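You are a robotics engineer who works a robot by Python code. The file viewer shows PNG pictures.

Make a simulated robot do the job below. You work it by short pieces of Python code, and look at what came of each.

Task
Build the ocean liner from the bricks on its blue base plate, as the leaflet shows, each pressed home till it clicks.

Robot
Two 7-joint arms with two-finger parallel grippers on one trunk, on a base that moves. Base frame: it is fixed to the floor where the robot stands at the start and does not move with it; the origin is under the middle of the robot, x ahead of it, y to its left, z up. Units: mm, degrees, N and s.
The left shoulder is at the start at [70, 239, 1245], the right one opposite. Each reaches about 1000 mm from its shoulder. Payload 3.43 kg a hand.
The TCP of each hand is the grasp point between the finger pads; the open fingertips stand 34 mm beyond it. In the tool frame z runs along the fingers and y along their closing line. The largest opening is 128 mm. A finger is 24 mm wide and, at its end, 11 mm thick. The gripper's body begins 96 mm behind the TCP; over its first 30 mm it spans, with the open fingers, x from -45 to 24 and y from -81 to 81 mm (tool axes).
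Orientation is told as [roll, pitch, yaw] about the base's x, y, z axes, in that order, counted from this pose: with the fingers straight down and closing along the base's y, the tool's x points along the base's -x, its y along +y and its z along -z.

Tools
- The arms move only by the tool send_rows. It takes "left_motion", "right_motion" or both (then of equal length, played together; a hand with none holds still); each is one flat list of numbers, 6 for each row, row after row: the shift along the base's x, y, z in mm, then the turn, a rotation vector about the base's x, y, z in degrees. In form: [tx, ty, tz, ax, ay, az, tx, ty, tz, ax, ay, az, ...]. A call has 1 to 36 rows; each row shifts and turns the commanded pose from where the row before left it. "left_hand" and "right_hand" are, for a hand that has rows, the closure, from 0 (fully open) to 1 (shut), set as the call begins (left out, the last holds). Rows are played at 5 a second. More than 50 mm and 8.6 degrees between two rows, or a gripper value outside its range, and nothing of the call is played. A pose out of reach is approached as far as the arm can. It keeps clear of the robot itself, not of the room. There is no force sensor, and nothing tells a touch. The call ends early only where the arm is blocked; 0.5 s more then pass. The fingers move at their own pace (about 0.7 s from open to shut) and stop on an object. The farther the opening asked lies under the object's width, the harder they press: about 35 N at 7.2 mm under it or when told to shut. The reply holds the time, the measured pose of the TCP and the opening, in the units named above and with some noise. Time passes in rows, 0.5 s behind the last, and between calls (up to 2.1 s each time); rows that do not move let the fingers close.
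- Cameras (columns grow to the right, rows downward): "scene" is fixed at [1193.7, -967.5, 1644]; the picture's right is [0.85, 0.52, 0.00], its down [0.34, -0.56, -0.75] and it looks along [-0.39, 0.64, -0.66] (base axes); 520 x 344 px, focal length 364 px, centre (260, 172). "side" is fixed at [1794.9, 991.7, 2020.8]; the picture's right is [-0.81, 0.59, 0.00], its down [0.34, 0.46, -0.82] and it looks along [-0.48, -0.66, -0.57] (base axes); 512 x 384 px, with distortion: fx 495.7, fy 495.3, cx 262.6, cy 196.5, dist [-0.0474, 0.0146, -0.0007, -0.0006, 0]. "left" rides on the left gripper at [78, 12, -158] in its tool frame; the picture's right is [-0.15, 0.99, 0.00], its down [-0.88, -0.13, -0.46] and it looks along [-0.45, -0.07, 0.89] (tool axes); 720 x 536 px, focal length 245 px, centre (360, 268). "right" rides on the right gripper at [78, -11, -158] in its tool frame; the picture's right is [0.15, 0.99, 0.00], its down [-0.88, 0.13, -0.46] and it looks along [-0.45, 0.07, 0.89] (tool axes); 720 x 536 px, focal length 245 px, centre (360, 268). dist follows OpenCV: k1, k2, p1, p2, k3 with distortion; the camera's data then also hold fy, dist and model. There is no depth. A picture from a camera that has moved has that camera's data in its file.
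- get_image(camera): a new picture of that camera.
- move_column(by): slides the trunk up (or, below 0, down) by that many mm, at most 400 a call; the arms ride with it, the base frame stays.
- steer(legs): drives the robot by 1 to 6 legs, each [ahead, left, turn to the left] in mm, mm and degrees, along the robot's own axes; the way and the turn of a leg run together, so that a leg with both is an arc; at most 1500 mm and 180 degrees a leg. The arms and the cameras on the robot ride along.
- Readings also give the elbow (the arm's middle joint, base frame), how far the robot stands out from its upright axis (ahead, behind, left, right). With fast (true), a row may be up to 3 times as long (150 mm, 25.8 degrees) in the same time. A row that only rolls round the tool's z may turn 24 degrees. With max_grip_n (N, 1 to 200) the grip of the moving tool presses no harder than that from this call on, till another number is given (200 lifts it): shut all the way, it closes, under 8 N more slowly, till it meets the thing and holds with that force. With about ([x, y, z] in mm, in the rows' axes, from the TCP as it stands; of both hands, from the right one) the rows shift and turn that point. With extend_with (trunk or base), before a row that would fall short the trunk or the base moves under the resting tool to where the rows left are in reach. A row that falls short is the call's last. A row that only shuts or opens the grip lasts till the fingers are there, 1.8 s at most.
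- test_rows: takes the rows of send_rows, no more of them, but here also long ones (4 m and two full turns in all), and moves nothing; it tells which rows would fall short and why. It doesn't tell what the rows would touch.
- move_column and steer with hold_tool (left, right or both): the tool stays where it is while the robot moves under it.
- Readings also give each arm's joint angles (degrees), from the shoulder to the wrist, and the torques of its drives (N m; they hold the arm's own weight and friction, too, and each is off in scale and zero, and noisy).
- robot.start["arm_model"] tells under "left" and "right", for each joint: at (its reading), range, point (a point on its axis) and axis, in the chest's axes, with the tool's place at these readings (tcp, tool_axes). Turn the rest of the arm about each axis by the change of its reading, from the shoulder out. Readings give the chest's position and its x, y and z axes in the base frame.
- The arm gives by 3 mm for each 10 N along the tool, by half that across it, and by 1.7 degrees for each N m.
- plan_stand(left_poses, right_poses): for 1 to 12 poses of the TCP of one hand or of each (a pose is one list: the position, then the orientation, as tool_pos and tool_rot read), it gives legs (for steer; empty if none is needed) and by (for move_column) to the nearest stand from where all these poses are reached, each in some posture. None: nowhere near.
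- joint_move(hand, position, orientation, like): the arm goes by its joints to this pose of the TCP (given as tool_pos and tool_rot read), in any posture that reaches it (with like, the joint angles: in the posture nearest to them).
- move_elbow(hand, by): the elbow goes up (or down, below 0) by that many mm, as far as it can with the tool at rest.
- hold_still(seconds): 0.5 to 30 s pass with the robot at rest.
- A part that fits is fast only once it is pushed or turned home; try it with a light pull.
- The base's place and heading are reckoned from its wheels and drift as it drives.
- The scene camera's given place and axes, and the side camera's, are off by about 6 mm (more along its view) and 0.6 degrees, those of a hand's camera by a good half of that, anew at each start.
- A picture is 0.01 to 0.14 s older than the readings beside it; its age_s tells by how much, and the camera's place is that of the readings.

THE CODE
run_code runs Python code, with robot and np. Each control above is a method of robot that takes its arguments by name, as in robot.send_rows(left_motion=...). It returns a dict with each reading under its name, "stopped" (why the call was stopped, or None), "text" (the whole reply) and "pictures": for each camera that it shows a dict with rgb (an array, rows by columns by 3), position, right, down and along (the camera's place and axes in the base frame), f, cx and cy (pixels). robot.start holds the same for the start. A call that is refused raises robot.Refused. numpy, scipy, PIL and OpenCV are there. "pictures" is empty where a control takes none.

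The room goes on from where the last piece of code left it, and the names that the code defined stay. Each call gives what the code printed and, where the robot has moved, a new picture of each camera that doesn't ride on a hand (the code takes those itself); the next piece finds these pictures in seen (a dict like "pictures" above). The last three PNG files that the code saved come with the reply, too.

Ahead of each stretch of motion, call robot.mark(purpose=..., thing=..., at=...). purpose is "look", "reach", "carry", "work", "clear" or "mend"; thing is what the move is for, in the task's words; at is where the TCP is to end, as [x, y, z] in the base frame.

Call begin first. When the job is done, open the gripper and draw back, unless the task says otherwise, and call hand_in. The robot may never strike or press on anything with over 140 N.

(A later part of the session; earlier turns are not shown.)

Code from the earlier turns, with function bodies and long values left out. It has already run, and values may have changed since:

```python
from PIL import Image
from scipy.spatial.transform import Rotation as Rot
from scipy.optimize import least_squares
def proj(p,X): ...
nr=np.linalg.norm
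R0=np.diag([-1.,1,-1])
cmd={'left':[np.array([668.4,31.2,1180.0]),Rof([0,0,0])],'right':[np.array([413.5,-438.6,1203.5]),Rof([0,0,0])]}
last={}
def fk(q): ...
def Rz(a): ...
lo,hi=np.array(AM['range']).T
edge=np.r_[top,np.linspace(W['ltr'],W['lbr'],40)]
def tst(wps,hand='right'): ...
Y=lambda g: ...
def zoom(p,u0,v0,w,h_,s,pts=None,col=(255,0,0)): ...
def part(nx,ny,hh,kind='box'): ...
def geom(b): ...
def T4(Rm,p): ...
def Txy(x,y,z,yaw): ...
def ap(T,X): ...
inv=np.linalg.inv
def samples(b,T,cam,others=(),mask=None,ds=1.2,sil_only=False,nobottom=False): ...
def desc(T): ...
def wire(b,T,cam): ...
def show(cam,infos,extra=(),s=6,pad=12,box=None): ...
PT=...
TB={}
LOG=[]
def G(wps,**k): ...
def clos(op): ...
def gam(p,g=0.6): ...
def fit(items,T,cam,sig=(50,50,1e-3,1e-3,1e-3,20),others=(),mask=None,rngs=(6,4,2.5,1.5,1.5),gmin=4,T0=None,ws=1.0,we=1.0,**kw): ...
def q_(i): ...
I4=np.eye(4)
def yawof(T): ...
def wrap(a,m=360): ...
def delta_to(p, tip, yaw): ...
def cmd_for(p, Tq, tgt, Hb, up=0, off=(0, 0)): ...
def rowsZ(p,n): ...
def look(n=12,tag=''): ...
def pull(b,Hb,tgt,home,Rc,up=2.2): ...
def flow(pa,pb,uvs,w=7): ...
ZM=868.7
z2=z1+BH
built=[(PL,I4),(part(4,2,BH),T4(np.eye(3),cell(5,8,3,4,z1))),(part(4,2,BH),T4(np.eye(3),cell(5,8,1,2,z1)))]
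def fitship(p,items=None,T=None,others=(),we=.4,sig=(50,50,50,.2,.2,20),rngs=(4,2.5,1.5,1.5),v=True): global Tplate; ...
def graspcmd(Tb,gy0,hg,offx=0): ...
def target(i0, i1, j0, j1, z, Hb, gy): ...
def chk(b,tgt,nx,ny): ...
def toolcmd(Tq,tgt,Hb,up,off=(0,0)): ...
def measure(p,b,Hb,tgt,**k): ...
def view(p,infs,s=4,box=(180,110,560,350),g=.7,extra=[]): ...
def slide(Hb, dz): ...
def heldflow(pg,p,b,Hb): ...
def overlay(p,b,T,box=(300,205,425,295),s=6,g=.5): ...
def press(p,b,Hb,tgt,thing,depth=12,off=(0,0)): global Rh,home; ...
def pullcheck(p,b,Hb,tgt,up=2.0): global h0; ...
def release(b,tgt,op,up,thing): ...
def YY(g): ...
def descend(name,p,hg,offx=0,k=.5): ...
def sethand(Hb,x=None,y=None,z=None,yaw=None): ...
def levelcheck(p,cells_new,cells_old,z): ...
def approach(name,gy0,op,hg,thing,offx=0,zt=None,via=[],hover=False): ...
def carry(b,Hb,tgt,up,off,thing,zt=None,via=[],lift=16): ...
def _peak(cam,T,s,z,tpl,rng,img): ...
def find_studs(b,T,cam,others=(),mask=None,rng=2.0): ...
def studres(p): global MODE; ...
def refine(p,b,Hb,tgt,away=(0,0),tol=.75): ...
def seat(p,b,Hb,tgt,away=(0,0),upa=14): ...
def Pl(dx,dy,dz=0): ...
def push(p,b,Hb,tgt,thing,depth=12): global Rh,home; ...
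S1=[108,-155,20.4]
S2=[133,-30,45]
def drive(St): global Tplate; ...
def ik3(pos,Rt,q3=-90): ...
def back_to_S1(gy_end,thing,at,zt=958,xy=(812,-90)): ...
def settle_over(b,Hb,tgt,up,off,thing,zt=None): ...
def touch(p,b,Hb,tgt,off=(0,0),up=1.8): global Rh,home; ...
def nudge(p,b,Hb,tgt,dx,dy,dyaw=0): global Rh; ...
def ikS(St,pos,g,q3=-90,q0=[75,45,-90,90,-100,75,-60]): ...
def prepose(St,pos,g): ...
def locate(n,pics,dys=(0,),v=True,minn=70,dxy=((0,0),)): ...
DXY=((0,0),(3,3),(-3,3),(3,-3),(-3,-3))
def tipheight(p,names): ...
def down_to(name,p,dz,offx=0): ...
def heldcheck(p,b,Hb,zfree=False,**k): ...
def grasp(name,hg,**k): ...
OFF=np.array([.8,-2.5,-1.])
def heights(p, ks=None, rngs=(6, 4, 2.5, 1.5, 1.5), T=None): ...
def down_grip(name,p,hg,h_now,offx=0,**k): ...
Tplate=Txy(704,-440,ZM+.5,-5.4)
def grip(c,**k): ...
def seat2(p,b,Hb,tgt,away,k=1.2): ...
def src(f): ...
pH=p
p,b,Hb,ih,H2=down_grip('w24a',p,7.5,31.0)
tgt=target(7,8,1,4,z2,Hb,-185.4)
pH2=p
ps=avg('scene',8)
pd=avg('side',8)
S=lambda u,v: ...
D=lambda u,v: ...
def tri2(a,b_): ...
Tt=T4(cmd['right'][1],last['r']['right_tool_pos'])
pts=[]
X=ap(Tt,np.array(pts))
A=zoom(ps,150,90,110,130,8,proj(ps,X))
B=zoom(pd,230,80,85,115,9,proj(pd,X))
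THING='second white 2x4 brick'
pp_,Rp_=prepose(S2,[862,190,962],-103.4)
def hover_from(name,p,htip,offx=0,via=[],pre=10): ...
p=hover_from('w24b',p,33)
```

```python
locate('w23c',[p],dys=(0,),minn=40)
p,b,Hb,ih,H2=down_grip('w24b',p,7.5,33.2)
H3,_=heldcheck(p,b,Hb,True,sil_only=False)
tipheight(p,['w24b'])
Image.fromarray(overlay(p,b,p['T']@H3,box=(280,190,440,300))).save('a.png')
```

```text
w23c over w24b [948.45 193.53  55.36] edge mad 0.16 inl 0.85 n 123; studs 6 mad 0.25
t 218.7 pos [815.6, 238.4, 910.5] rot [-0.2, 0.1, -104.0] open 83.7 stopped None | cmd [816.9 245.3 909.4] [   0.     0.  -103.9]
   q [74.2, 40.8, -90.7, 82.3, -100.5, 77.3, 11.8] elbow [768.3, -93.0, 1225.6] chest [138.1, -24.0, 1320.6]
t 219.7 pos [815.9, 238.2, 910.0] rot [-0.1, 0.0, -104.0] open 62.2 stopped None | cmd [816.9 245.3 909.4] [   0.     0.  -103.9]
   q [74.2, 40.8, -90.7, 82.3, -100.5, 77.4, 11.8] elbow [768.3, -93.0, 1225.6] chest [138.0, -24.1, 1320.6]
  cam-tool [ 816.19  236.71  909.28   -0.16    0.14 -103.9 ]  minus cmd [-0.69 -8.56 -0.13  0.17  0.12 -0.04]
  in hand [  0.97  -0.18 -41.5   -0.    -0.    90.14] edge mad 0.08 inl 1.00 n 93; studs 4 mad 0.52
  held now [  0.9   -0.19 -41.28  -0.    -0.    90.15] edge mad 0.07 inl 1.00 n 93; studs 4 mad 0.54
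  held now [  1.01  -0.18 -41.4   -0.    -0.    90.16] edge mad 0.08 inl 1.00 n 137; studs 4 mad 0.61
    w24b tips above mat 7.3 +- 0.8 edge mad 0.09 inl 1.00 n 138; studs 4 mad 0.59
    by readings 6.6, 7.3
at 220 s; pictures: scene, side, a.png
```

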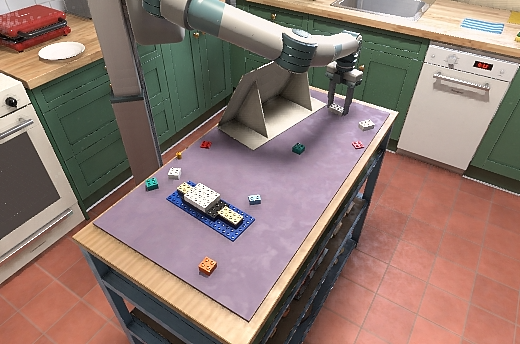

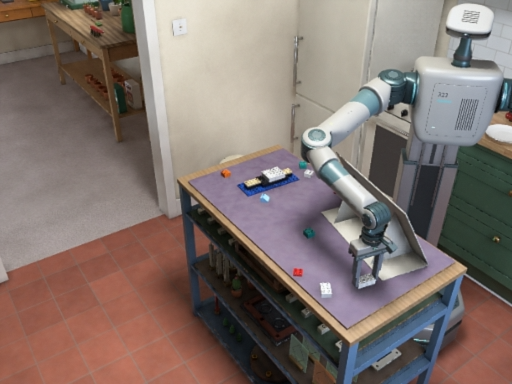

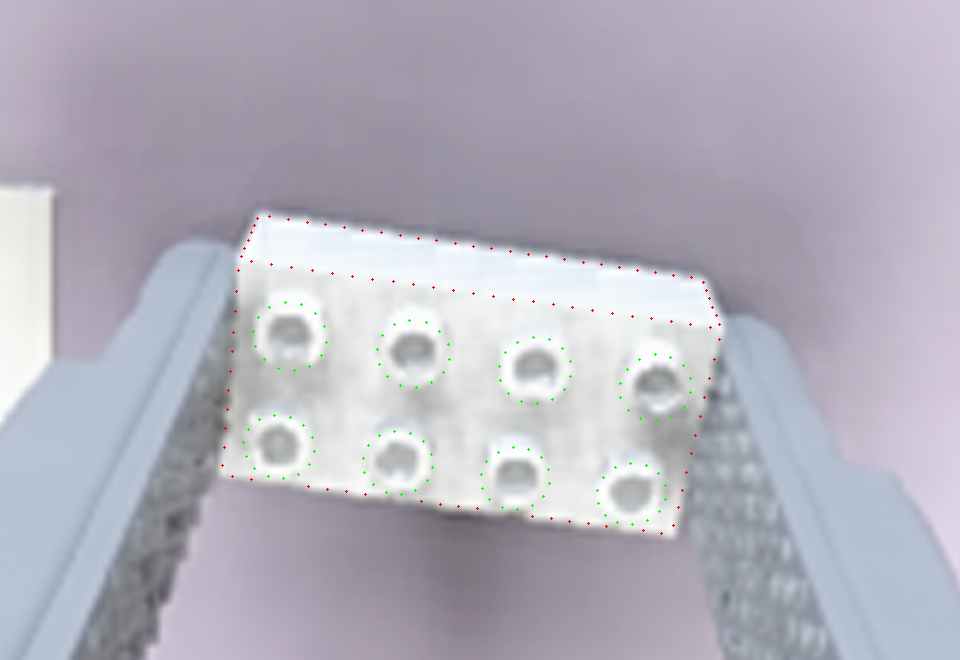

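```python
Hb=sethand(Hb,x=.97,y=-.18,z=-41.4,yaw=90.15)
tgt=target(9,10,1,4,z2,Hb,-185.4);chk(b,tgt,2,4)
pc,Rc=toolcmd(Txy(*Tplate[:2,3],ZM+.3,desc(Tplate)[5]),tgt,Hb,0,(0,0));print(pc)
robot.mark(purpose='carry',thing=THING,at=[float(v) for v in pc])
pp_,Rp_=prepose(S1,[pc[0]+10,pc[1]+25,975],-185.4);p0=cmd['right'][0];print(pp_)
G([(p0+[2,0,16],None,16),([842,226,950],None),([848,150,965],Y(-119)),(pp_,Rp_)],astep=8.4)
r=drive(S1)
p=look(12,'back');fitship(p,others=[(b,p['T']@Hb)],rngs=(10,8,6,4,2));measure(p,b,Hb,tgt)
H3,_=heldcheck(p,b,Hb,True,sil_only=False);H4,_=heldcheck(p,b,Hb,True)
view(p,[p['iq']],s=3,box=(160,50,560,350),extra=[wire(b,p['T']@H3,p)])
```

```text
[ 736.94 -441.91  936.3 ]
[828.26   5.16 975.  ]
t 222.4 pos [826.7, -2.7, 974.5] rot [-0.1, 0.2, -160.4] open 62.2 stopped None | cmd [828.3   5.2 975. ] [   0.     0.  -160.4]
   q [73.2, 73.6, -86.9, 109.1, -99.1, 78.9, 61.8] elbow [741.6, -327.3, 1280.5] chest [136.9, -26.2, 1322.1]
base [103.1, -158.3, 20.0] None
t 224.9 pos [738.0, -430.7, 974.8] rot [-0.2, 0.3, 174.2] open 62.2 stopped None | cmd [ 740.2 -424.7  975. ] [  0.    0.  174.2]
   q [73.2, 73.7, -86.8, 109.1, -99.1, 79.0, 61.8] elbow [521.5, -690.5, 1282.6] chest [105.7, -156.4, 1323.3]
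  cam-tool [ 738.52 -431.42  976.82   -0.1     0.42  174.28]  minus cmd [-1.67 -6.76  1.82  0.05 -0.42  0.08]
  ship [ 704.39 -440.39  870.89   -0.03   -0.06   -5.17] edge mad 0.23 inl 0.92 n 676; studs 52 mad 0.24
  ship [ 704.39 -440.39  870.89   -0.03   -0.06   -5.17] edge mad 0.22 inl 0.92 n 675; studs 52 mad 0.23
  PART-TARGET (plate axes) [ 0.58 12.23 39.6   0.12 -0.36 -0.4 ]  z if seated 34.72  tq [16.75, 6.56, 10.35, 1.0, -0.05, 0.05, 0.04]
  held now [  0.63  -0.33 -44.53   0.     0.    90.34] edge mad 0.13 inl 0.98 n 143; studs 4 mad 0.21
  held now [  0.52  -0.34 -44.38   0.     0.    90.34] edge mad 0.10 inl 0.98 n 99; studs 4 mad 0.24
at 225 s; pictures: scene, side, a.png
```

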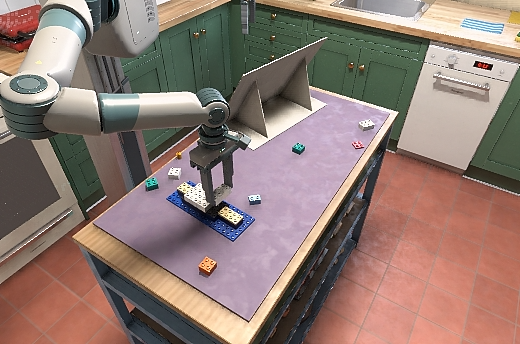

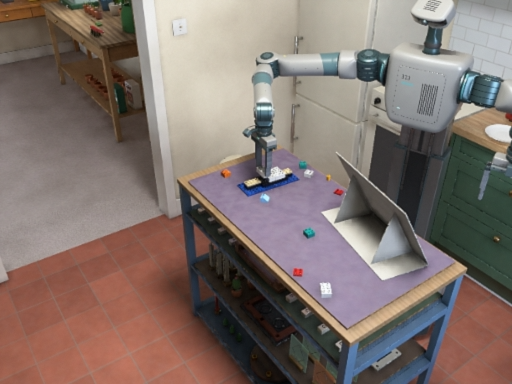

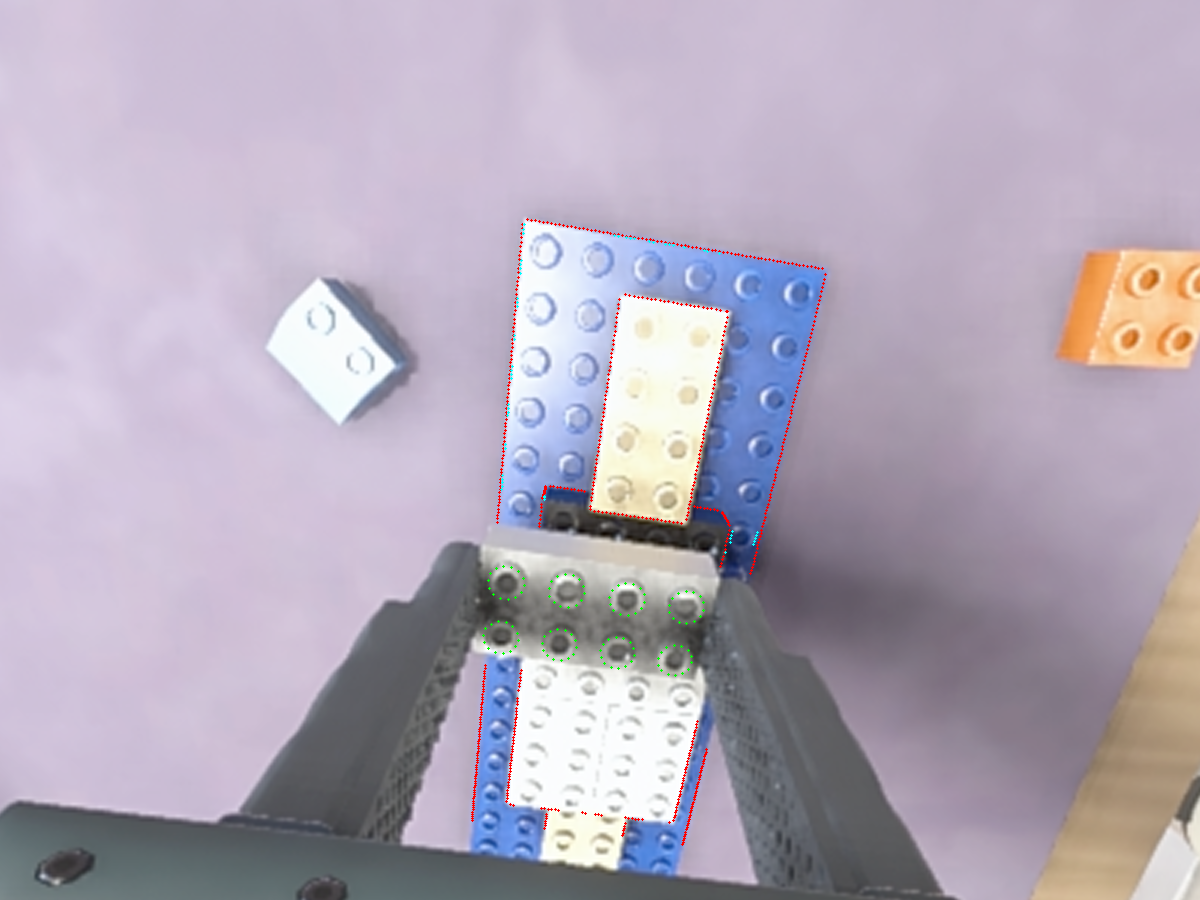

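```python
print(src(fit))
p=look(32,'back');fitship(p,others=[(b,p['T']@Hb)])
ot=[(b_,p['Tq']@T_) for b_,T_ in built[1:]]
for sg in [(5,5,5,1e-3,1e-3,1),(5,5,5,5,5,1)]:
  for so in (True,False):
    Th,ih=fit([(b,I4)],p['T']@H3,p,mask=p['mk'],ws=1,rngs=(2,1.5,1.5,1.5),sig=sg,others=ot,sil_only=so)
    print(desc(T4(R0,[0,0,0])@inv(p['T'])@Th),q_(ih),ih['sd'].round(2))
Image.fromarray(overlay(p,b,p['T']@H3,box=(295,205,425,290),s=9,g=.8)).save('a.png')
```

```text
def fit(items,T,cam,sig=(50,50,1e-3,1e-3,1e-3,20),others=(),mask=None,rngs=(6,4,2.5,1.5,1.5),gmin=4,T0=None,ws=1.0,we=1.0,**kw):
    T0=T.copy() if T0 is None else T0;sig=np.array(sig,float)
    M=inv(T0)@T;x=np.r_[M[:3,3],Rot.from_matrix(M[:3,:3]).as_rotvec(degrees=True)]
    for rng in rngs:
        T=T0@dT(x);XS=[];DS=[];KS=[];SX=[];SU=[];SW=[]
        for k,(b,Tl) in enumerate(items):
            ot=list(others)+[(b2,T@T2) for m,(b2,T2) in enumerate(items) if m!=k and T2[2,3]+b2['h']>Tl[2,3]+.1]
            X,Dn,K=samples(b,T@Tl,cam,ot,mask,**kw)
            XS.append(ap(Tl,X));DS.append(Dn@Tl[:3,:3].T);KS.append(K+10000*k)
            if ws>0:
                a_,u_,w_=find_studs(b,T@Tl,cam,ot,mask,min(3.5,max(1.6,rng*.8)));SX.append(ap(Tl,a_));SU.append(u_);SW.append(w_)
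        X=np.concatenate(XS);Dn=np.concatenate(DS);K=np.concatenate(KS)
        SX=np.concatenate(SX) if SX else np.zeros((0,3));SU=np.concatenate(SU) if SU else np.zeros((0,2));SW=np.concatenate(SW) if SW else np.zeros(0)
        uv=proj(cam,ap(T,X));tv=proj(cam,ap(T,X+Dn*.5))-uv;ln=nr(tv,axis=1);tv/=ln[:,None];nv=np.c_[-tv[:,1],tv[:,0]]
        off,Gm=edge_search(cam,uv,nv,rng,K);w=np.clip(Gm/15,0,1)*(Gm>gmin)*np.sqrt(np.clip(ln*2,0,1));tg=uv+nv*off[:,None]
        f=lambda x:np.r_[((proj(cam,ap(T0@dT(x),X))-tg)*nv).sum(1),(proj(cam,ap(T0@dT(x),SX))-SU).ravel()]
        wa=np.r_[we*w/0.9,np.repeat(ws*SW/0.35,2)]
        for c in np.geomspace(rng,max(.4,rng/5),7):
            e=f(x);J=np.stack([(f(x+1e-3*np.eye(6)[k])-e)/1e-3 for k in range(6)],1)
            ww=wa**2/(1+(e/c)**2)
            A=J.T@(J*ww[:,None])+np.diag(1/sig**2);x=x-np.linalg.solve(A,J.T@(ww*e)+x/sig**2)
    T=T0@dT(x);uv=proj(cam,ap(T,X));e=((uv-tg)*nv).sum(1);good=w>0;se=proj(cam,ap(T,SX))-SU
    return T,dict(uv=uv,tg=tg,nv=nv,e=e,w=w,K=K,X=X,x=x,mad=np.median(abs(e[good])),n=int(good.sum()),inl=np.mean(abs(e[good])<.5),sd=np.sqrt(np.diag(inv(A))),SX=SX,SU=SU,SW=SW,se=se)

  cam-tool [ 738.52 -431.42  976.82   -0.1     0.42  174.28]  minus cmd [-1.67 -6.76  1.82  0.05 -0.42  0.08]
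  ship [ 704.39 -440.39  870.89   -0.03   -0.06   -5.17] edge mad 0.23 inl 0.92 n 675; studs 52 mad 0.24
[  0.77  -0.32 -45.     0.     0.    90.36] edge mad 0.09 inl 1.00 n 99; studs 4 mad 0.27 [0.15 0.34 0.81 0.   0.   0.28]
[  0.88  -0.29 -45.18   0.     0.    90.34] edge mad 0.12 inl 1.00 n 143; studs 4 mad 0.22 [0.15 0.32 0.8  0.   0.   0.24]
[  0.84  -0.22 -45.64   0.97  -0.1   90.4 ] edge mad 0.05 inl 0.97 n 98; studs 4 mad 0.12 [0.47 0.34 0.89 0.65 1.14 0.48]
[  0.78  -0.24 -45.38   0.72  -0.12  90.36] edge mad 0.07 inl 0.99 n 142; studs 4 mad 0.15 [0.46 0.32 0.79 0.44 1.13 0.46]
at 225 s; pictures: a.png
```

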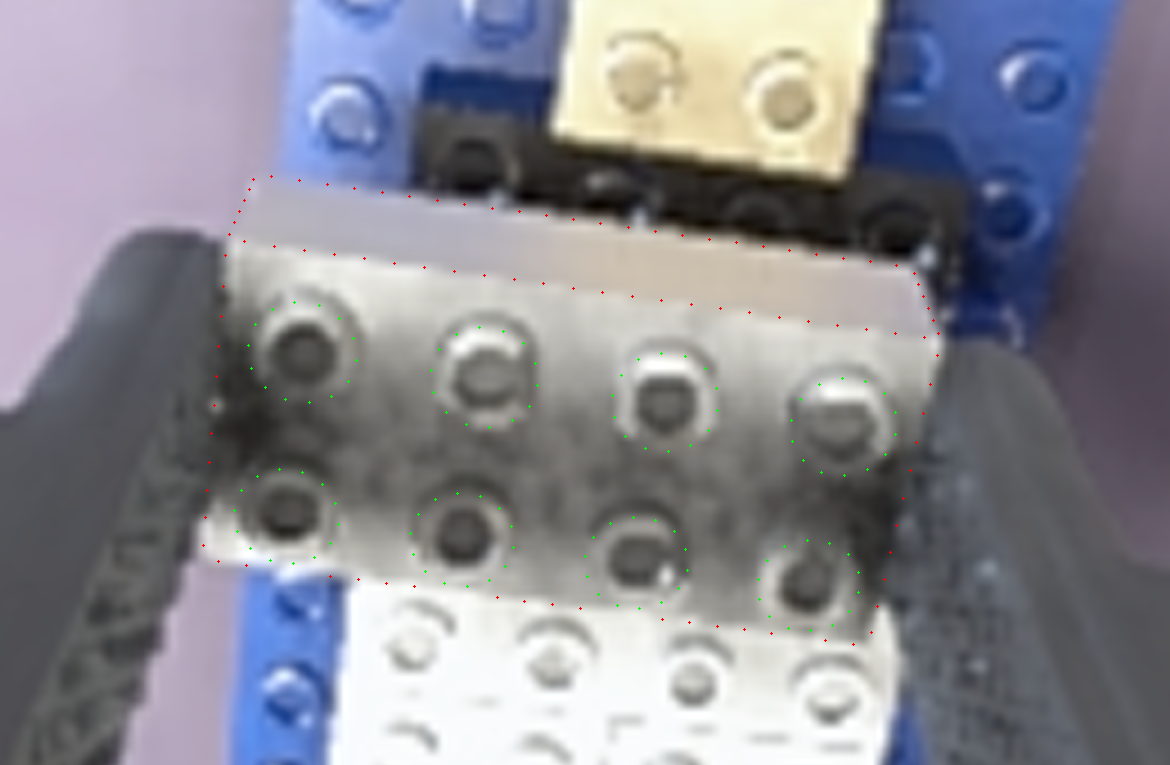

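```python
for k,q in enumerate(LOG):
    t_=q.get('tag','')
    if t_.startswith('grip') or t_.startswith('hover') or t_.startswith('back'):
        r_=q['r'];print(k,t_,round(r_.get('time',r_.get('t',0)),1) if isinstance(r_.get('time',r_.get('t',0)),(int,float)) else '',np.round(r_['right_tool_pos']),r_['right_opening'],r_.get('robot x, y, heading'))
print(list(last['r'].keys()))
```

```text
0 hover k24b 0 [ 662. -222.  934.] 50.2 [107.8, -155.2, 20.4]
1 grip k24b 0 [ 660. -223.  905.] 30.8 [107.9, -155.2, 20.4]
2 hover1 0 [ 687. -426.  922.] 30.8 [107.9, -155.2, 20.4]
8 hover k24a 0 [ 600. -322.  933.] 81.8 [107.9, -155.2, 20.4]
9 grip 0 [ 592. -322.  909.] 62.3 [107.9, -155.2, 20.4]
10 hover2 0 [ 684. -458.  945.] 62.3 [107.9, -155.2, 20.4]
20 grip k24c 0 [ 740. -250.  910.] 62.5 [107.9, -155.2, 20.4]
21 hover 0 [ 642. -432.  941.] 62.5 [107.9, -155.2, 20.4]
25 hover k24e 0 [ 918. -623.  937.] 82.4 [107.8, -155.2, 20.4]
26 grip k24e 0 [ 918. -618.  910.] 62.1 [107.9, -155.2, 20.4]
27 hover 0 [ 737. -444.  945.] 62.1 [107.9, -155.2, 20.4]
33 hover k24d 0 [802.  -4. 936.] 52.1 [107.9, -155.2, 20.4]
34 grip k24d 0 [799.  -1. 910.] 30.4 [107.9, -155.2, 20.4]
35 hover 0 [ 786. -449.  945.] 30.4 [107.9, -155.2, 20.4]
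43 hover k22 0 [941. 294. 934.] 53.4 [134.6, -26.3, 44.8]
44 grip k22 0 [935. 297. 908.] 30.5 [134.6, -26.3, 44.8]
45 hover 0 [ 603. -431.  945.] 30.2 [107.5, -157.4, 20.0]
50 hover tan24 0 [815. 105. 944.] 49.4 [112.0, -105.8, 30.2]
52 grip tan24 0 [814. 100. 904.] 30.7 [112.0, -105.8, 30.2]
53 hover 0 [ 782. -450.  944.] 30.7 [112.0, -105.8, 30.2]
59 hover tan23 0 [ 921. -530.  942.] 49.6 [108.2, -155.0, 20.6]
61 grip tan23 0 [ 918. -530.  905.] 30.6 [108.1, -154.8, 20.6]
62 hover 0 [ 610. -434.  943.] 30.6 [108.1, -154.8, 20.6]
67 hover w23a 0 [ 527. -582.  935.] 51.8 [108.1, -154.8, 20.6]
68 grip w23a 0 [ 526. -581.  911.] 30.4 [108.1, -154.8, 20.6]
69 hover 0 [ 669. -422.  952.] 30.4 [108.1, -154.8, 20.6]
76 grip w23b 0 [ 896. -392.  915.] 46.8 [108.1, -154.8, 20.6]
77 hover 0 [ 666. -454.  970.] 46.8 [108.1, -154.8, 20.6]
84 grip w24a 0 [ 630. -584.  910.] 62.6 [108.1, -154.8, 20.6]
85 hover 0 [ 700. -437.  963.] 62.6 [108.1, -154.8, 20.6]
92 grip w24b 0 [816. 238. 910.] 62.2 [138.5, -27.5, 45.4]
93 back 0 [ 738. -431.  975.] 62.2 [103.1, -158.3, 20.0]
94 back 0 [ 738. -431.  975.] 62.2 [103.1, -158.3, 20.0]
['stopped', 'text', 'time_s', 'left_tool_pos', 'left_tool_rot', 'left_opening', 'left_joint angles', 'left_joint torques', 'left_elbow', 'right_tool_pos', 'right_tool_rot', 'right_opening', 'right_joint angles', 'right_joint torques', 'right_elbow', 'trunk travel left (down, up)', 'robot x, y, heading', 'stands out', 'chest position', 'chest axes', 'pictures']
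at 225 s; pictures: none, as the robot has not moved
```

```python
cases=[(1,2,part(4,2,19.2),0),(9,10,part(4,2,19.2),90),(20,21,part(4,2,19.2),90),(26,27,part(4,2,19.2),90),(34,35,part(4,2,19.2),0),(44,45,part(2,2,19.2),0),(52,53,part(4,2,6.4),0),(61,62,part(3,2,6.4),0),(68,69,part(3,2,19.2),0),(76,77,part(3,2,19.2),90),(84,85,part(4,2,19.2),90),(92,93,part(4,2,19.2),90)]
for a_,c_,bb,yw in cases:
    o=[]
    for k in (a_,c_):
        q=LOG[k];best=None
        for z0 in ((41,44) if bb['h']>10 else (35.5,37.5)):
          for x0 in (-1.5,0,1.5):
            H0=T4(R0@Rz(yw),[x0,0,z0])
            try: Th,ih=fit([(bb,I4)],q['T']@H0,q,mask=q['mk'],ws=1,rngs=(3,2,1.5,1.5),sig=(5,5,5,1e-3,1e-3,1),nobottom=bb['h']<10)
            except Exception as e: continue
            sc=ih['inl']*ih['n']-20*ih['mad']
            if best is None or sc>best[0]: best=(sc,desc(T4(R0,[0,0,0])@inv(q['T'])@Th),ih)
        o.append('x %.1f z %.1f (%.2f)'%(best[1][0],best[1][2],best[2]['inl']))
    print(LOG[a_]['tag'],'dt %.1f'%(LOG[c_]['r']['time_s']-LOG[a_]['r']['time_s']),o,LOG[a_]['r']['right_opening'])
```

```text
grip k24b dt 2.6 ['x -1.4 z -37.5 (0.94)', 'x -1.4 z -37.3 (0.87)'] 30.8
grip dt 2.1 ['x -0.8 z -42.4 (0.91)', 'x -1.1 z -41.4 (1.00)'] 62.3
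grip k24c dt 2.3 ['x 0.9 z -41.8 (0.97)', 'x 0.3 z -40.4 (0.67)'] 62.5
grip k24e dt 3.0 ['x 0.7 z -42.3 (0.78)', 'x 0.2 z -42.8 (0.86)'] 62.1
grip k24d dt 3.6 ['x 0.9 z -42.3 (0.87)', 'x 0.9 z -41.7 (0.85)'] 30.4
grip k22 dt 7.7 ['x 0.5 z -40.5 (1.00)', 'x -0.1 z -39.2 (0.83)'] 30.5
grip tan24 dt 5.0 ['x -0.3 z -35.8 (0.99)', 'x -0.2 z -35.6 (0.99)'] 30.7
grip tan23 dt 3.7 ['x -3.6 z -34.9 (0.98)', 'x -3.5 z -35.3 (0.98)'] 30.6
grip w23a dt 2.7 ['x 0.6 z -41.9 (0.94)', 'x 0.6 z -45.1 (0.92)'] 30.4
grip w23b dt 3.4 ['x 0.1 z -45.5 (0.73)', 'x 0.7 z -46.7 (1.00)'] 46.8
grip w24a dt 2.3 ['x -1.9 z -40.5 (0.86)', 'x -1.4 z -41.9 (0.96)'] 62.6
grip w24b dt 5.2 ['x 1.0 z -41.3 (1.00)', 'x 0.9 z -45.1 (1.00)'] 62.2
at 225 s; pictures: none, as the robot has not moved
```

```python
Hb=sethand(Hb,x=.8,y=-.26,z=-45.1,yaw=90.35)
measure(p,b,Hb,tgt)
Tq=p['Tq']
p1,Rc=cmd_for(p,Tq,tgt,Hb,up=27,off=(2.2,0));pa,_=cmd_for(p,Tq,tgt,Hb,up=15,off=(2.2,0));pc,_=cmd_for(p,Tq,tgt,Hb,up=9,off=(-.2,-.3))
G([(p1,Rc,8),(pa,Rc,6),(pc,Rc,3.5),(pc,Rc),(pc,Rc)]);p=look(16,'near');measure(p,b,Hb,tgt)
H3,_=heldcheck(p,b,Hb,True,sil_only=False)
view(p,[p['iq']],s=4,box=(220,140,520,340),extra=[wire(b,p['T']@Hb,p)])
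```

```text
ship [ 704.39 -440.39  870.89   -0.03   -0.06   -5.17] edge mad 0.23 inl 0.92 n 677; studs 52 mad 0.24
  PART-TARGET (plate axes) [ 0.78 12.31 35.89  0.12 -0.36 -0.2 ]  z if seated 30.44  tq [16.75, 6.56, 10.35, 1.0, -0.05, 0.05, 0.04]
t 226.7 pos [736.8, -444.4, 949.6] rot [-0.2, 0.3, 174.2] open 62.2 stopped None | cmd [ 738.1 -437.2  948.1] [  0.    0.  174.4]
   q [70.4, 74.2, -87.7, 107.7, -100.6, 75.5, 60.3] elbow [518.4, -691.2, 1271.2] chest [105.5, -156.9, 1323.3]
  cam-tool [ 737.37 -443.93  949.04   -0.17    0.39  174.22]  minus cmd [-0.74 -6.78  0.92  0.13 -0.41 -0.18]
  ship [ 704.74 -440.22  870.21   -0.05    0.16   -5.25] edge mad 0.22 inl 0.86 n 550; studs 54 mad 0.25
  PART-TARGET (plate axes) [ 0.25 -0.34  8.91  0.22 -0.56 -0.18]  z if seated 8.41  tq [16.04, 6.96, 10.54, 0.37, 0.09, -0.03, -0.11]
  held now [  0.87  -0.3  -44.87   0.     0.    90.28] edge mad 0.15 inl 0.89 n 142; studs 4 mad 0.19
at 227 s; pictures: scene, side, a.png
```

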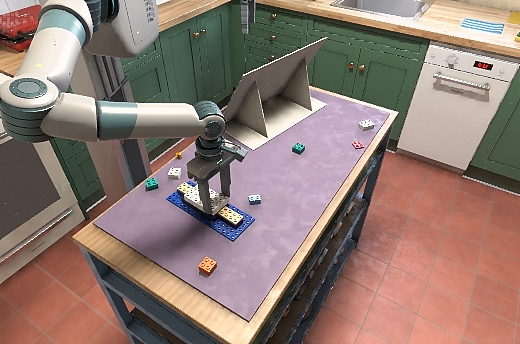

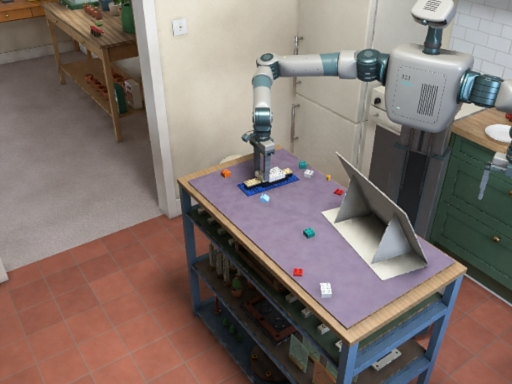

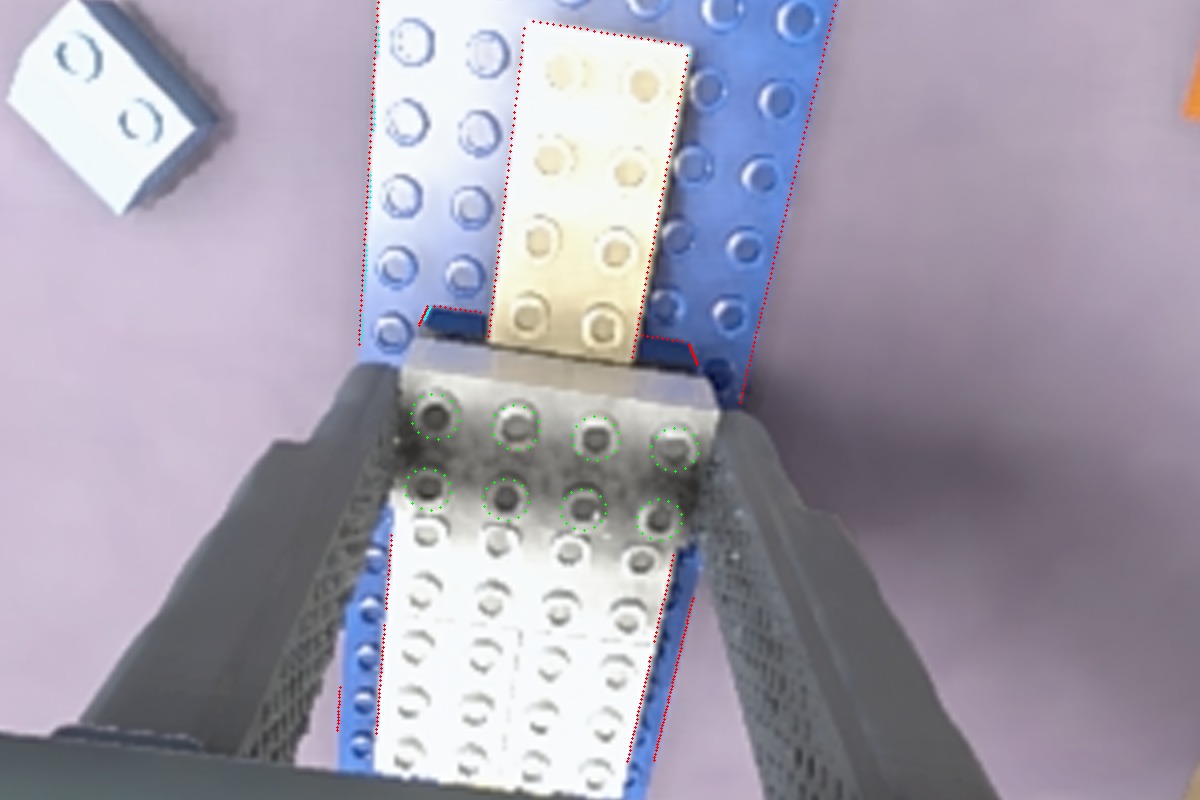

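```python
home,Rh=cmd_for(p,p['Tq'],tgt,Hb,up=0,off=(-.4,-.2))
G([(home+[0,0,8.2],Rh),(home+[0,0,7.6],Rh),(home+[0,0,1.8],Rh,2)]+rowsZ(home+[0,0,1.8],2))
p=look(16,'touch');measure(p,b,Hb,tgt);H3,_=heldcheck(p,b,Hb,True,sil_only=False)
```

```text
t 228.4 pos [734.9, -443.4, 943.1] rot [-0.2, 0.2, 174.7] open 62.2 stopped None | cmd [ 737.5 -437.   941. ] [  0.    0.  174.6]
   q [69.7, 74.0, -87.9, 107.7, -101.1, 74.9, 60.1] elbow [517.6, -689.4, 1270.6] chest [105.4, -156.9, 1323.3]
  cam-tool [ 735.55 -443.91  943.07   -0.03    0.39  174.73]  minus cmd [-1.9  -6.96  2.07 -0.01 -0.39  0.15]
  ship [ 703.46 -440.71  870.19   -0.12    0.02   -5.07] edge mad 0.23 inl 0.88 n 526; studs 51 mad 0.23
  PART-TARGET (plate axes) [-0.25 -0.12  2.89  0.14 -0.4   0.15]  z if seated 3.54  tq [15.51, 6.23, 10.08, 1.27, 0.25, -0.03, 0.04]
  held now [  0.82  -0.28 -44.83   0.    -0.    90.33] edge mad 0.08 inl 0.95 n 111; studs 4 mad 0.21
at 228 s; pictures: scene, side
```

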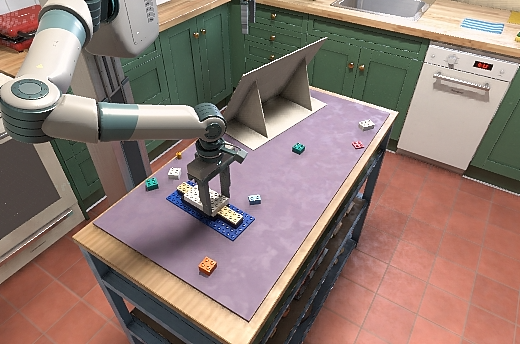

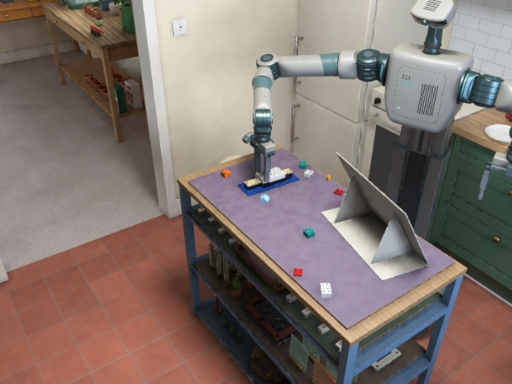

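```python
p=push(p,b,Hb,tgt,THING,depth=12)
H3,_=heldcheck(p,b,Hb,True,sil_only=False)
view(p,[p['iq']],s=6,box=(270,190,470,330),g=1.2,extra=[wire(b,p['Tq']@tgt,p)])
```

```text
t 229.6 pos [735.2, -443.9, 939.9] rot [-0.1, 0.2, 174.7] open 62.2 stopped None | cmd [ 737.5 -437.   927.2] [  0.    0.  174.6]
   q [69.1, 73.5, -87.8, 106.7, -101.2, 74.5, 59.7] elbow [518.8, -691.0, 1269.0] chest [100.8, -155.8, 1322.6]
  cam-tool [ 736.09 -444.85  940.16   -0.02    0.47  174.72]  minus cmd [-1.36 -7.9  12.95 -0.03 -0.47  0.14]
  ship [ 704.   -441.66  870.92   -0.07    0.05   -5.05] edge mad 0.22 inl 0.88 n 516; studs 50 mad 0.26
  PART-TARGET (plate axes) [-0.2  -0.11 -0.74  0.08 -0.52  0.12]  z if seated -0.22  tq [6.46, 3.08, 3.09, 0.03, 0.14, -0.97, 0.04]
  held now [  0.74  -0.28 -44.53   0.    -0.    90.27] edge mad 0.10 inl 0.98 n 58; studs 4 mad 0.12
at 230 s; pictures: scene, side, a.png
```

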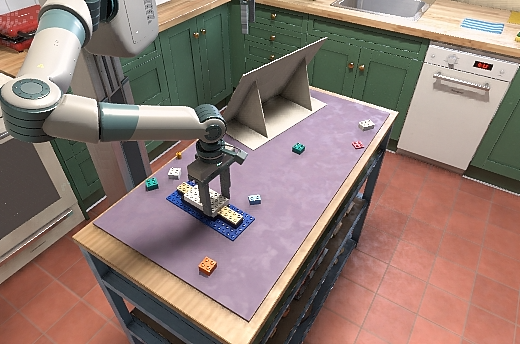

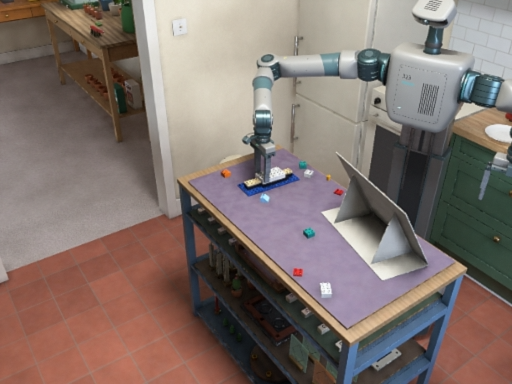

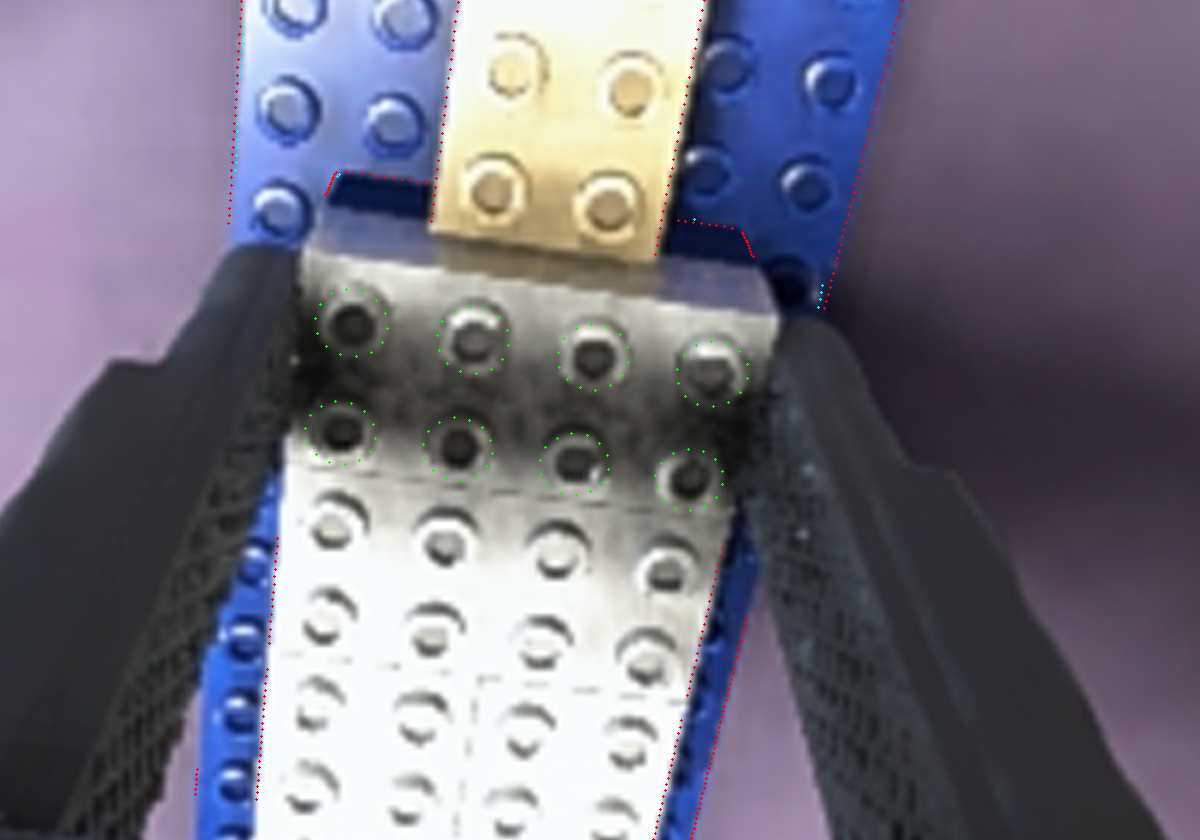

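```python
Hb=sethand(Hb,x=.75,z=-44.6)
p=pullcheck(p,b,Hb,tgt,up=1.5)
print(last['r']['stands out'],last['r']['trunk travel left (down, up)'],lo,hi)
# locate the loose parts again from recent pictures
for n in ['w22','teal_a','yel','slope']:
    locate(n,[pH,pH2,LOG[94]],dys=(0,-5,5),dxy=DXY,minn=30)
print({n:desc(TB[n])[[0,1,5]].round(1) for n in ['w22','teal_a','yel','slope','red_a','red_b','teal_b','w23c']})
```

```text
t 230.8 pos [735.3, -444.2, 940.4] rot [-0.1, 0.4, 174.8] open 62.2 stopped None | cmd [ 737.5 -437.   938.5] [  0.    0.  174.6]
   q [69.1, 73.9, -87.6, 107.5, -101.4, 74.6, 60.1] elbow [519.5, -690.7, 1269.6] chest [105.9, -155.6, 1321.8]
  cam-tool [ 734.83 -443.68  940.24   -0.09    0.48  174.81]  minus cmd [-2.62 -6.73  1.77  0.04 -0.49  0.23]
  ship [ 702.78 -440.47  870.96   -0.04   -0.01   -4.96] edge mad 0.20 inl 0.89 n 516; studs 50 mad 0.24
  PART-TARGET (plate axes) [-0.16 -0.12 -0.23  0.12 -0.47  0.12]  z if seated 0.20  tq [16.56, 7.74, 11.17, 0.32, 0.03, -0.03, -0.07]
[594.0, 299.0, 737.0, 715.0] [-803.0, 137.0] [ -66.  -23. -147.    2. -164. -115. -172.] [170. 147. 147. 144. 164. 115. 172.]
   w22 hover [ 525.17 -383.6    26.27] edge mad 0.06 inl 0.93 n 102; studs 4 mad 0.45
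   teal_a hover [ 498.94 -456.1   -33.88] edge mad 0.06 inl 0.99 n 104; studs 4 mad 0.21
   yel hover [ 477.52 -308.71  -14.79] edge mad 0.13 inl 1.00 n 44; studs 1 mad 0.42
{'w22': array([ 525.2, -383.6,   26.3]), 'teal_a': array([ 498.9, -456.1,  -33.9]), 'yel': array([ 477.5, -308.7,  -14.8]), 'slope': array([ 802.1, -345.3,  131.3]), 'red_a': array([ 511.8, -207. ,   21.4]), 'red_b': array([965.8,  72.8,  46.9]), 'teal_b': array([798.4, -60.7,  -6. ]), 'w23c': array([948.4, 193.5,  55.4])}
at 231 s; pictures: scene, side
```

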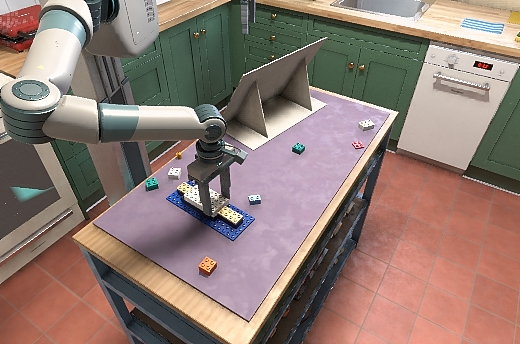

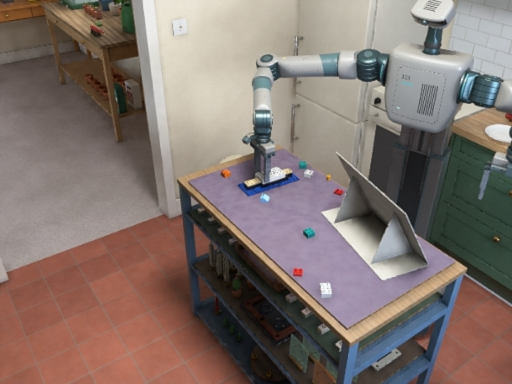

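```python
def ikq(St,pos,g,zc=1319,q3=-90):
    Ca=Rz(St[2]);o=np.array([St[0]+4,St[1]+2,zc]);pc=Ca.T@(np.array(pos)-o);Rc=Ca.T@Y(g);best=None
    def f(q):
        p_,Rm,pts=fk(q);return np.r_[p_-pc,Rot.from_matrix(Rm@Rc.T).as_rotvec(degrees=True)*5,(q[2]-q3)*.3]
    for q7 in (-60,60):
        s=least_squares(f,np.array([72,70,-90,100,-100,75,q7.__float__()]),bounds=(lo,hi))
        if best is None or s.cost<best.cost: best=s
    s=best;p_,Rm,pts=fk(s.x);pts=pts@Ca.T+o
    d=[round(nr(np.linspace(pts[a],pts[b_],40)[:,None]-edge[None],axis=2).min()) for a,b_ in((1,3),(3,5))]
    return s.x.round(0).astype(int).tolist(),round(nr(p_-pc),1),d,pts
jobs={'w23c':([948,193,910],-124.7),'pl w23c':([662,-436,955],-185),'pl hi':([655,-436,1010],-185),'teal_b':([798,-61,910],-186),'teal_a':([499,-456,910],-214),'teal_a up':([505,-454,960],-214),'red_b':([966,73,904],-133),'red_a':([512,-207,904],-158.6),'yel':([477.5,-308.7,910],-185),'w22':([525,-384,910],-153.7),'w22 up':([530,-386,960],-153.7)}
for St,zc in [([108,-155,20.4],1319),([108,-155,20.4],1400),([130,-65,38],1319),([133,-30,45],1319),([130,-65,38],1400)]:
    print(St,zc,'shoulder',ikq(St,[700,-400,950],-185,zc)[3][1].round())
    for k,(ps_,g_) in jobs.items(): print('   ',k,ikq(St,ps_,g_,zc)[:3])
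```

```text
[108, -155, 20.4] 1319 shoulder [ 256. -353. 1320.]
    w23c ([77, -13, -90, 10, -96, 66, -11], np.float64(82.1), [110, 75])
    pl w23c ([70, 81, -90, 122, -104, 75, 69], np.float64(0.0), [468, 307])
    pl hi ([78, 83, -90, 126, -98, 81, 69], np.float64(0.0), [469, 321])
    teal_b ([74, 26, -90, 78, -103, 80, 79], np.float64(0.0), [246, 134])
    teal_a ([47, 91, -90, 143, -126, 66, 115], np.float64(0.0), [470, 344])
    teal_a up ([58, 94, -90, 144, -114, 70, 109], np.float64(9.7), [470, 346])
    red_b ([77, -6, -90, 10, -94, 70, -10], np.float64(49.2), [93, 84])
    red_a ([58, 47, -90, 138, -122, 91, 90], np.float64(0.0), [369, 130])
    yel ([53, 63, -90, 144, -124, 84, 108], np.float64(18.0), [437, 206])
    w22 ([54, 78, -90, 142, -123, 75, 63], np.float64(0.0), [466, 268])
    w22 up ([63, 80, -90, 144, -113, 78, 60], np.float64(5.5), [468, 273])
[108, -155, 20.4] 1400 shoulder [ 256. -353. 1401.]
    w23c ([71, -13, -90, 10, -99, 59, -11], np.float64(97.7), [150, 97])
    pl w23c ([59, 77, -90, 117, -111, 67, 70], np.float64(0.0), [501, 307])
    pl hi ([66, 80, -90, 122, -107, 72, 70], np.float64(0.0), [505, 321])
    teal_b ([67, 23, -90, 70, -107, 75, 76], np.float64(0.0), [244, 131])
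    teal_a ([37, 83, -90, 134, -136, 60, 118], np.float64(0.0), [507, 345])
    teal_a up ([44, 87, -90, 139, -129, 64, 116], np.float64(0.0), [507, 346])
    red_b ([71, -6, -90, 10, -96, 63, -10], np.float64(64.4), [135, 111])
    red_a ([48, 46, -90, 130, -132, 86, 85], np.float64(0.0), [391, 130])
    yel ([41, 61, -90, 139, -138, 81, 108], np.float64(0.0), [464, 226])
    w22 ([43, 73, -90, 133, -133, 69, 63], np.float64(0.0), [495, 268])
    w22 up ([50, 76, -90, 138, -126, 72, 62], np.float64(0.0), [500, 275])
[130, -65, 38] 1319 shoulder [ 332. -210. 1320.]
    w23c ([76, 18, -90, 30, -93, 77, -5], np.float64(0.0), [105, 110])
    pl w23c ([43, 116, -90, 125, -99, 44, 55], np.float64(0.0), [359, 307])
    pl hi ([57, 122, -90, 128, -94, 57, 50], np.float64(0.0), [359, 321])
    teal_b ([69, 64, -90, 106, -104, 75, 88], np.float64(0.0), [232, 149])
    teal_a ([22, 116, -107, 138, -164, 25, 140], np.float64(0.7), [359, 344])
    teal_a up ([12, 123, -99, 142, -164, 20, 142], np.float64(0.3), [359, 346])
    red_b ([75, 36, -90, 52, -94, 76, 7], np.float64(0.0), [126, 157])
    red_a ([41, 82, -90, 144, -129, 68, 85], np.float64(39.9), [304, 88])
    yel ([19, 101, -90, 144, -147, 41, 109], np.float64(44.6), [347, 226])
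    w22 ([14, 111, -90, 144, -155, 36, 81], np.float64(0.0), [355, 268])
    w22 up ([21, 119, -90, 144, -134, 31, 61], np.float64(11.7), [359, 281])
[133, -30, 45] 1319 shoulder [ 351. -150. 1320.]
    w23c ([75, 39, -90, 55, -94, 76, 7], np.float64(0.0), [123, 156])
    pl w23c ([7, 123, -90, 121, -75, 8, 35], np.float64(0.0), [329, 307])
    pl hi ([9, 131, -90, 124, -54, 11, 14], np.float64(0.0), [335, 321])
    teal_b ([65, 78, -90, 112, -104, 70, 87], np.float64(0.0), [220, 149])
    teal_a ([39, 124, -130, 132, -164, 16, 132], np.float64(1.0), [335, 344])
    teal_a up ([28, 129, -121, 135, -164, 11, 134], np.float64(0.7), [335, 346])
    red_b ([73, 53, -90, 66, -94, 73, 12], np.float64(0.0), [137, 185])
    red_a ([24, 97, -90, 144, -142, 48, 89], np.float64(44.9), [286, 104])
    yel ([39, 112, -123, 144, -164, 34, 115], np.float64(29.8), [323, 233])
    w22 ([30, 118, -117, 139, -164, 26, 82], np.float64(1.0), [330, 267])
    w22 up ([20, 125, -108, 142, -164, 20, 84], np.float64(0.6), [334, 275])
[130, -65, 38] 1400 shoulder [ 332. -210. 1401.]
    w23c ([70, 9, -90, 10, -90, 70, -16], np.float64(7.0), [127, 117])
    pl w23c ([30, 107, -90, 119, -110, 32, 66], np.float64(0.0), [405, 307])
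    pl hi ([36, 114, -90, 124, -103, 38, 60], np.float64(0.0), [407, 321])
    teal_b ([61, 60, -90, 99, -109, 68, 87], np.float64(0.0), [259, 149])
    teal_a ([41, 106, -125, 130, -164, 29, 139], np.float64(2.2), [405, 342])
    teal_a up ([25, 111, -109, 135, -164, 26, 141], np.float64(1.0), [407, 345])
    red_b ([69, 31, -90, 40, -94, 69, 1], np.float64(0.0), [157, 165])
    red_a ([29, 76, -90, 143, -149, 70, 95], np.float64(0.0), [331, 130])
    yel ([11, 88, -89, 144, -164, 56, 124], np.float64(1.6), [375, 222])
    w22 ([10, 99, -90, 135, -163, 37, 88], np.float64(0.0), [394, 268])
    w22 up ([13, 106, -90, 140, -157, 36, 83], np.float64(0.0), [403, 276])
at 231 s; pictures: none, as the robot has not moved
```

```python
built.append((b,tgt));p0=cmd['right'][0]
robot.mark(purpose='clear',thing=THING,at=[float(v) for v in p0+[0,0,90]])
G(rowsZ(p0,1)+[(p0+[0,0,3],None),(p0+[0,0,12],None)],grip=clos(80))
r=robot.move_column(by=90);last['r']=r;print(r['stopped'],r['right_tool_pos'],r['chest position'],r['trunk travel left (down, up)'])
def resync():
    cmd['right'][0]=np.array(last['r']['right_tool_pos'])-OFF
resync()
THING='white 2x2 brick'
pc_,Rc_=graspcmd(TB['w22'],-153.7,7.5)
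tst([(pc_+[8,-2,45],Rc_),(pc_,Rc_),(pc_+[5,0,50],Rc_)])
```

```text
t 232.2 pos [736.7, -441.9, 951.6] rot [-0.1, 0.3, 174.7] open 79.4 stopped None | cmd [ 737.5 -437.   950.5] [  0.    0.  174.6]
   q [70.0, 74.2, -86.9, 107.9, -100.6, 76.1, 60.0] elbow [516.9, -689.2, 1273.3] chest [105.7, -155.6, 1321.9]
None [735.7, -442.8, 1041.0] [104.9, -155.9, 1410.0] [-893.0, 47.0]
every row is in reach
at 234 s; pictures: scene, side
```

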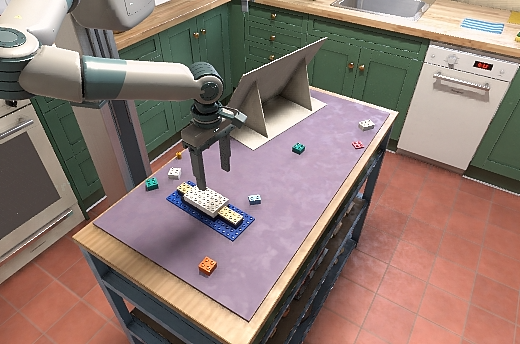

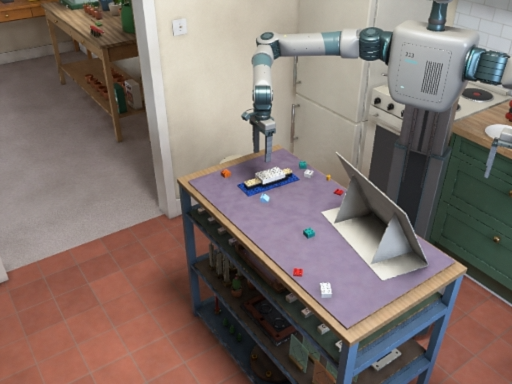

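```python
pT=look(24,'top');fitship(pT,rngs=(8,6,4,2,1.5))
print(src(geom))
zs=[]
for q in (pH,pH2,LOG[94],pT):
    c=proj(q,np.array([[801,-345,ZM+10]]))[0]
    X,Dn,K=samples(PT['slope'][0],TB['slope'],q,(),None,ds=2.5)
    zs.append(zoom(gam(q,1.5),c[0]-40,c[1]-40,80,80,7,np.r_[proj(q,ap(TB['slope'],X)),wire(PT['slope'][0],TB['slope'],q)] if False else proj(q,ap(TB['slope'],X))))
Image.fromarray(np.vstack([np.hstack(zs[:2]),np.hstack(zs[2:])])).save('b.png')
approach('w22',-153.7,52,7.5,THING,zt=ZM+34+46,hover=True)
p=look(16,'over w22')
locate('w22',[p],dys=(0,-3,3),dxy=DXY,minn=40)
tipheight(p,['w22'])
view(p,[p['last'][1]],s=3,box=(160,60,560,400))
```

```text
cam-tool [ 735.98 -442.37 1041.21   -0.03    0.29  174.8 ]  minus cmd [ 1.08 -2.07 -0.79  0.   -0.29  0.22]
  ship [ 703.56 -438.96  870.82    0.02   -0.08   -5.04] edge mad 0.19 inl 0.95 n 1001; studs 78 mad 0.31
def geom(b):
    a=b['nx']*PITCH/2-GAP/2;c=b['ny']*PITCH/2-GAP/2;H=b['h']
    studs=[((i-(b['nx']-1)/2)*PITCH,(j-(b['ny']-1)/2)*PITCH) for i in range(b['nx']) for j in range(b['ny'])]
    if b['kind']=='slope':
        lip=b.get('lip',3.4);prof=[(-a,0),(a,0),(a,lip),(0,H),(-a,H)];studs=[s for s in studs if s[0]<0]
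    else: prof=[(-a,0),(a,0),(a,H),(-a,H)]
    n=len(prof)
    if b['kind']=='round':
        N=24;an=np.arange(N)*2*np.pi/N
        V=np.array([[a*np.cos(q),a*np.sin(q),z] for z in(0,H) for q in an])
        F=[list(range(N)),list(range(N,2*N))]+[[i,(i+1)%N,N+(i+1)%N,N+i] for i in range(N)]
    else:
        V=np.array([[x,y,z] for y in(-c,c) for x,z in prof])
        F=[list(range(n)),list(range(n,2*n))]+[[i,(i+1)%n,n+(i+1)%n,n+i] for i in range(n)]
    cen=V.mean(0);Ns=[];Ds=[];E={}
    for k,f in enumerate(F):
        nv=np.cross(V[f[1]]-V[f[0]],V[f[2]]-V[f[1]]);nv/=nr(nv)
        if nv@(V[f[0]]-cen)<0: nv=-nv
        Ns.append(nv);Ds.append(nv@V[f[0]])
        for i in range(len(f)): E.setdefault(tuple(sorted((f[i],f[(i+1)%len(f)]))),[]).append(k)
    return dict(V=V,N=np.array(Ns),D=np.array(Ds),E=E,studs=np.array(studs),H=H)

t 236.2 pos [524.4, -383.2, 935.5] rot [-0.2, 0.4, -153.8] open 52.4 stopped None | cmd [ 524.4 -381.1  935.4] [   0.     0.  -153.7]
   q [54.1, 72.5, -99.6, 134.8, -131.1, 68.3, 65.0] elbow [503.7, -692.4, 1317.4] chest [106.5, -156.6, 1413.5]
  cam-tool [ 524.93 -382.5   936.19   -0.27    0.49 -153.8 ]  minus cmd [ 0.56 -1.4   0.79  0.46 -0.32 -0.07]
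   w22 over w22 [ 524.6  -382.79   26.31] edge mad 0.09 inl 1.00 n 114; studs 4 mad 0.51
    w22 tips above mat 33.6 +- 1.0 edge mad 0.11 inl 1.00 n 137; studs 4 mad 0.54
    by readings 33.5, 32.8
at 236 s; pictures: scene, side, b.png, a.png
```

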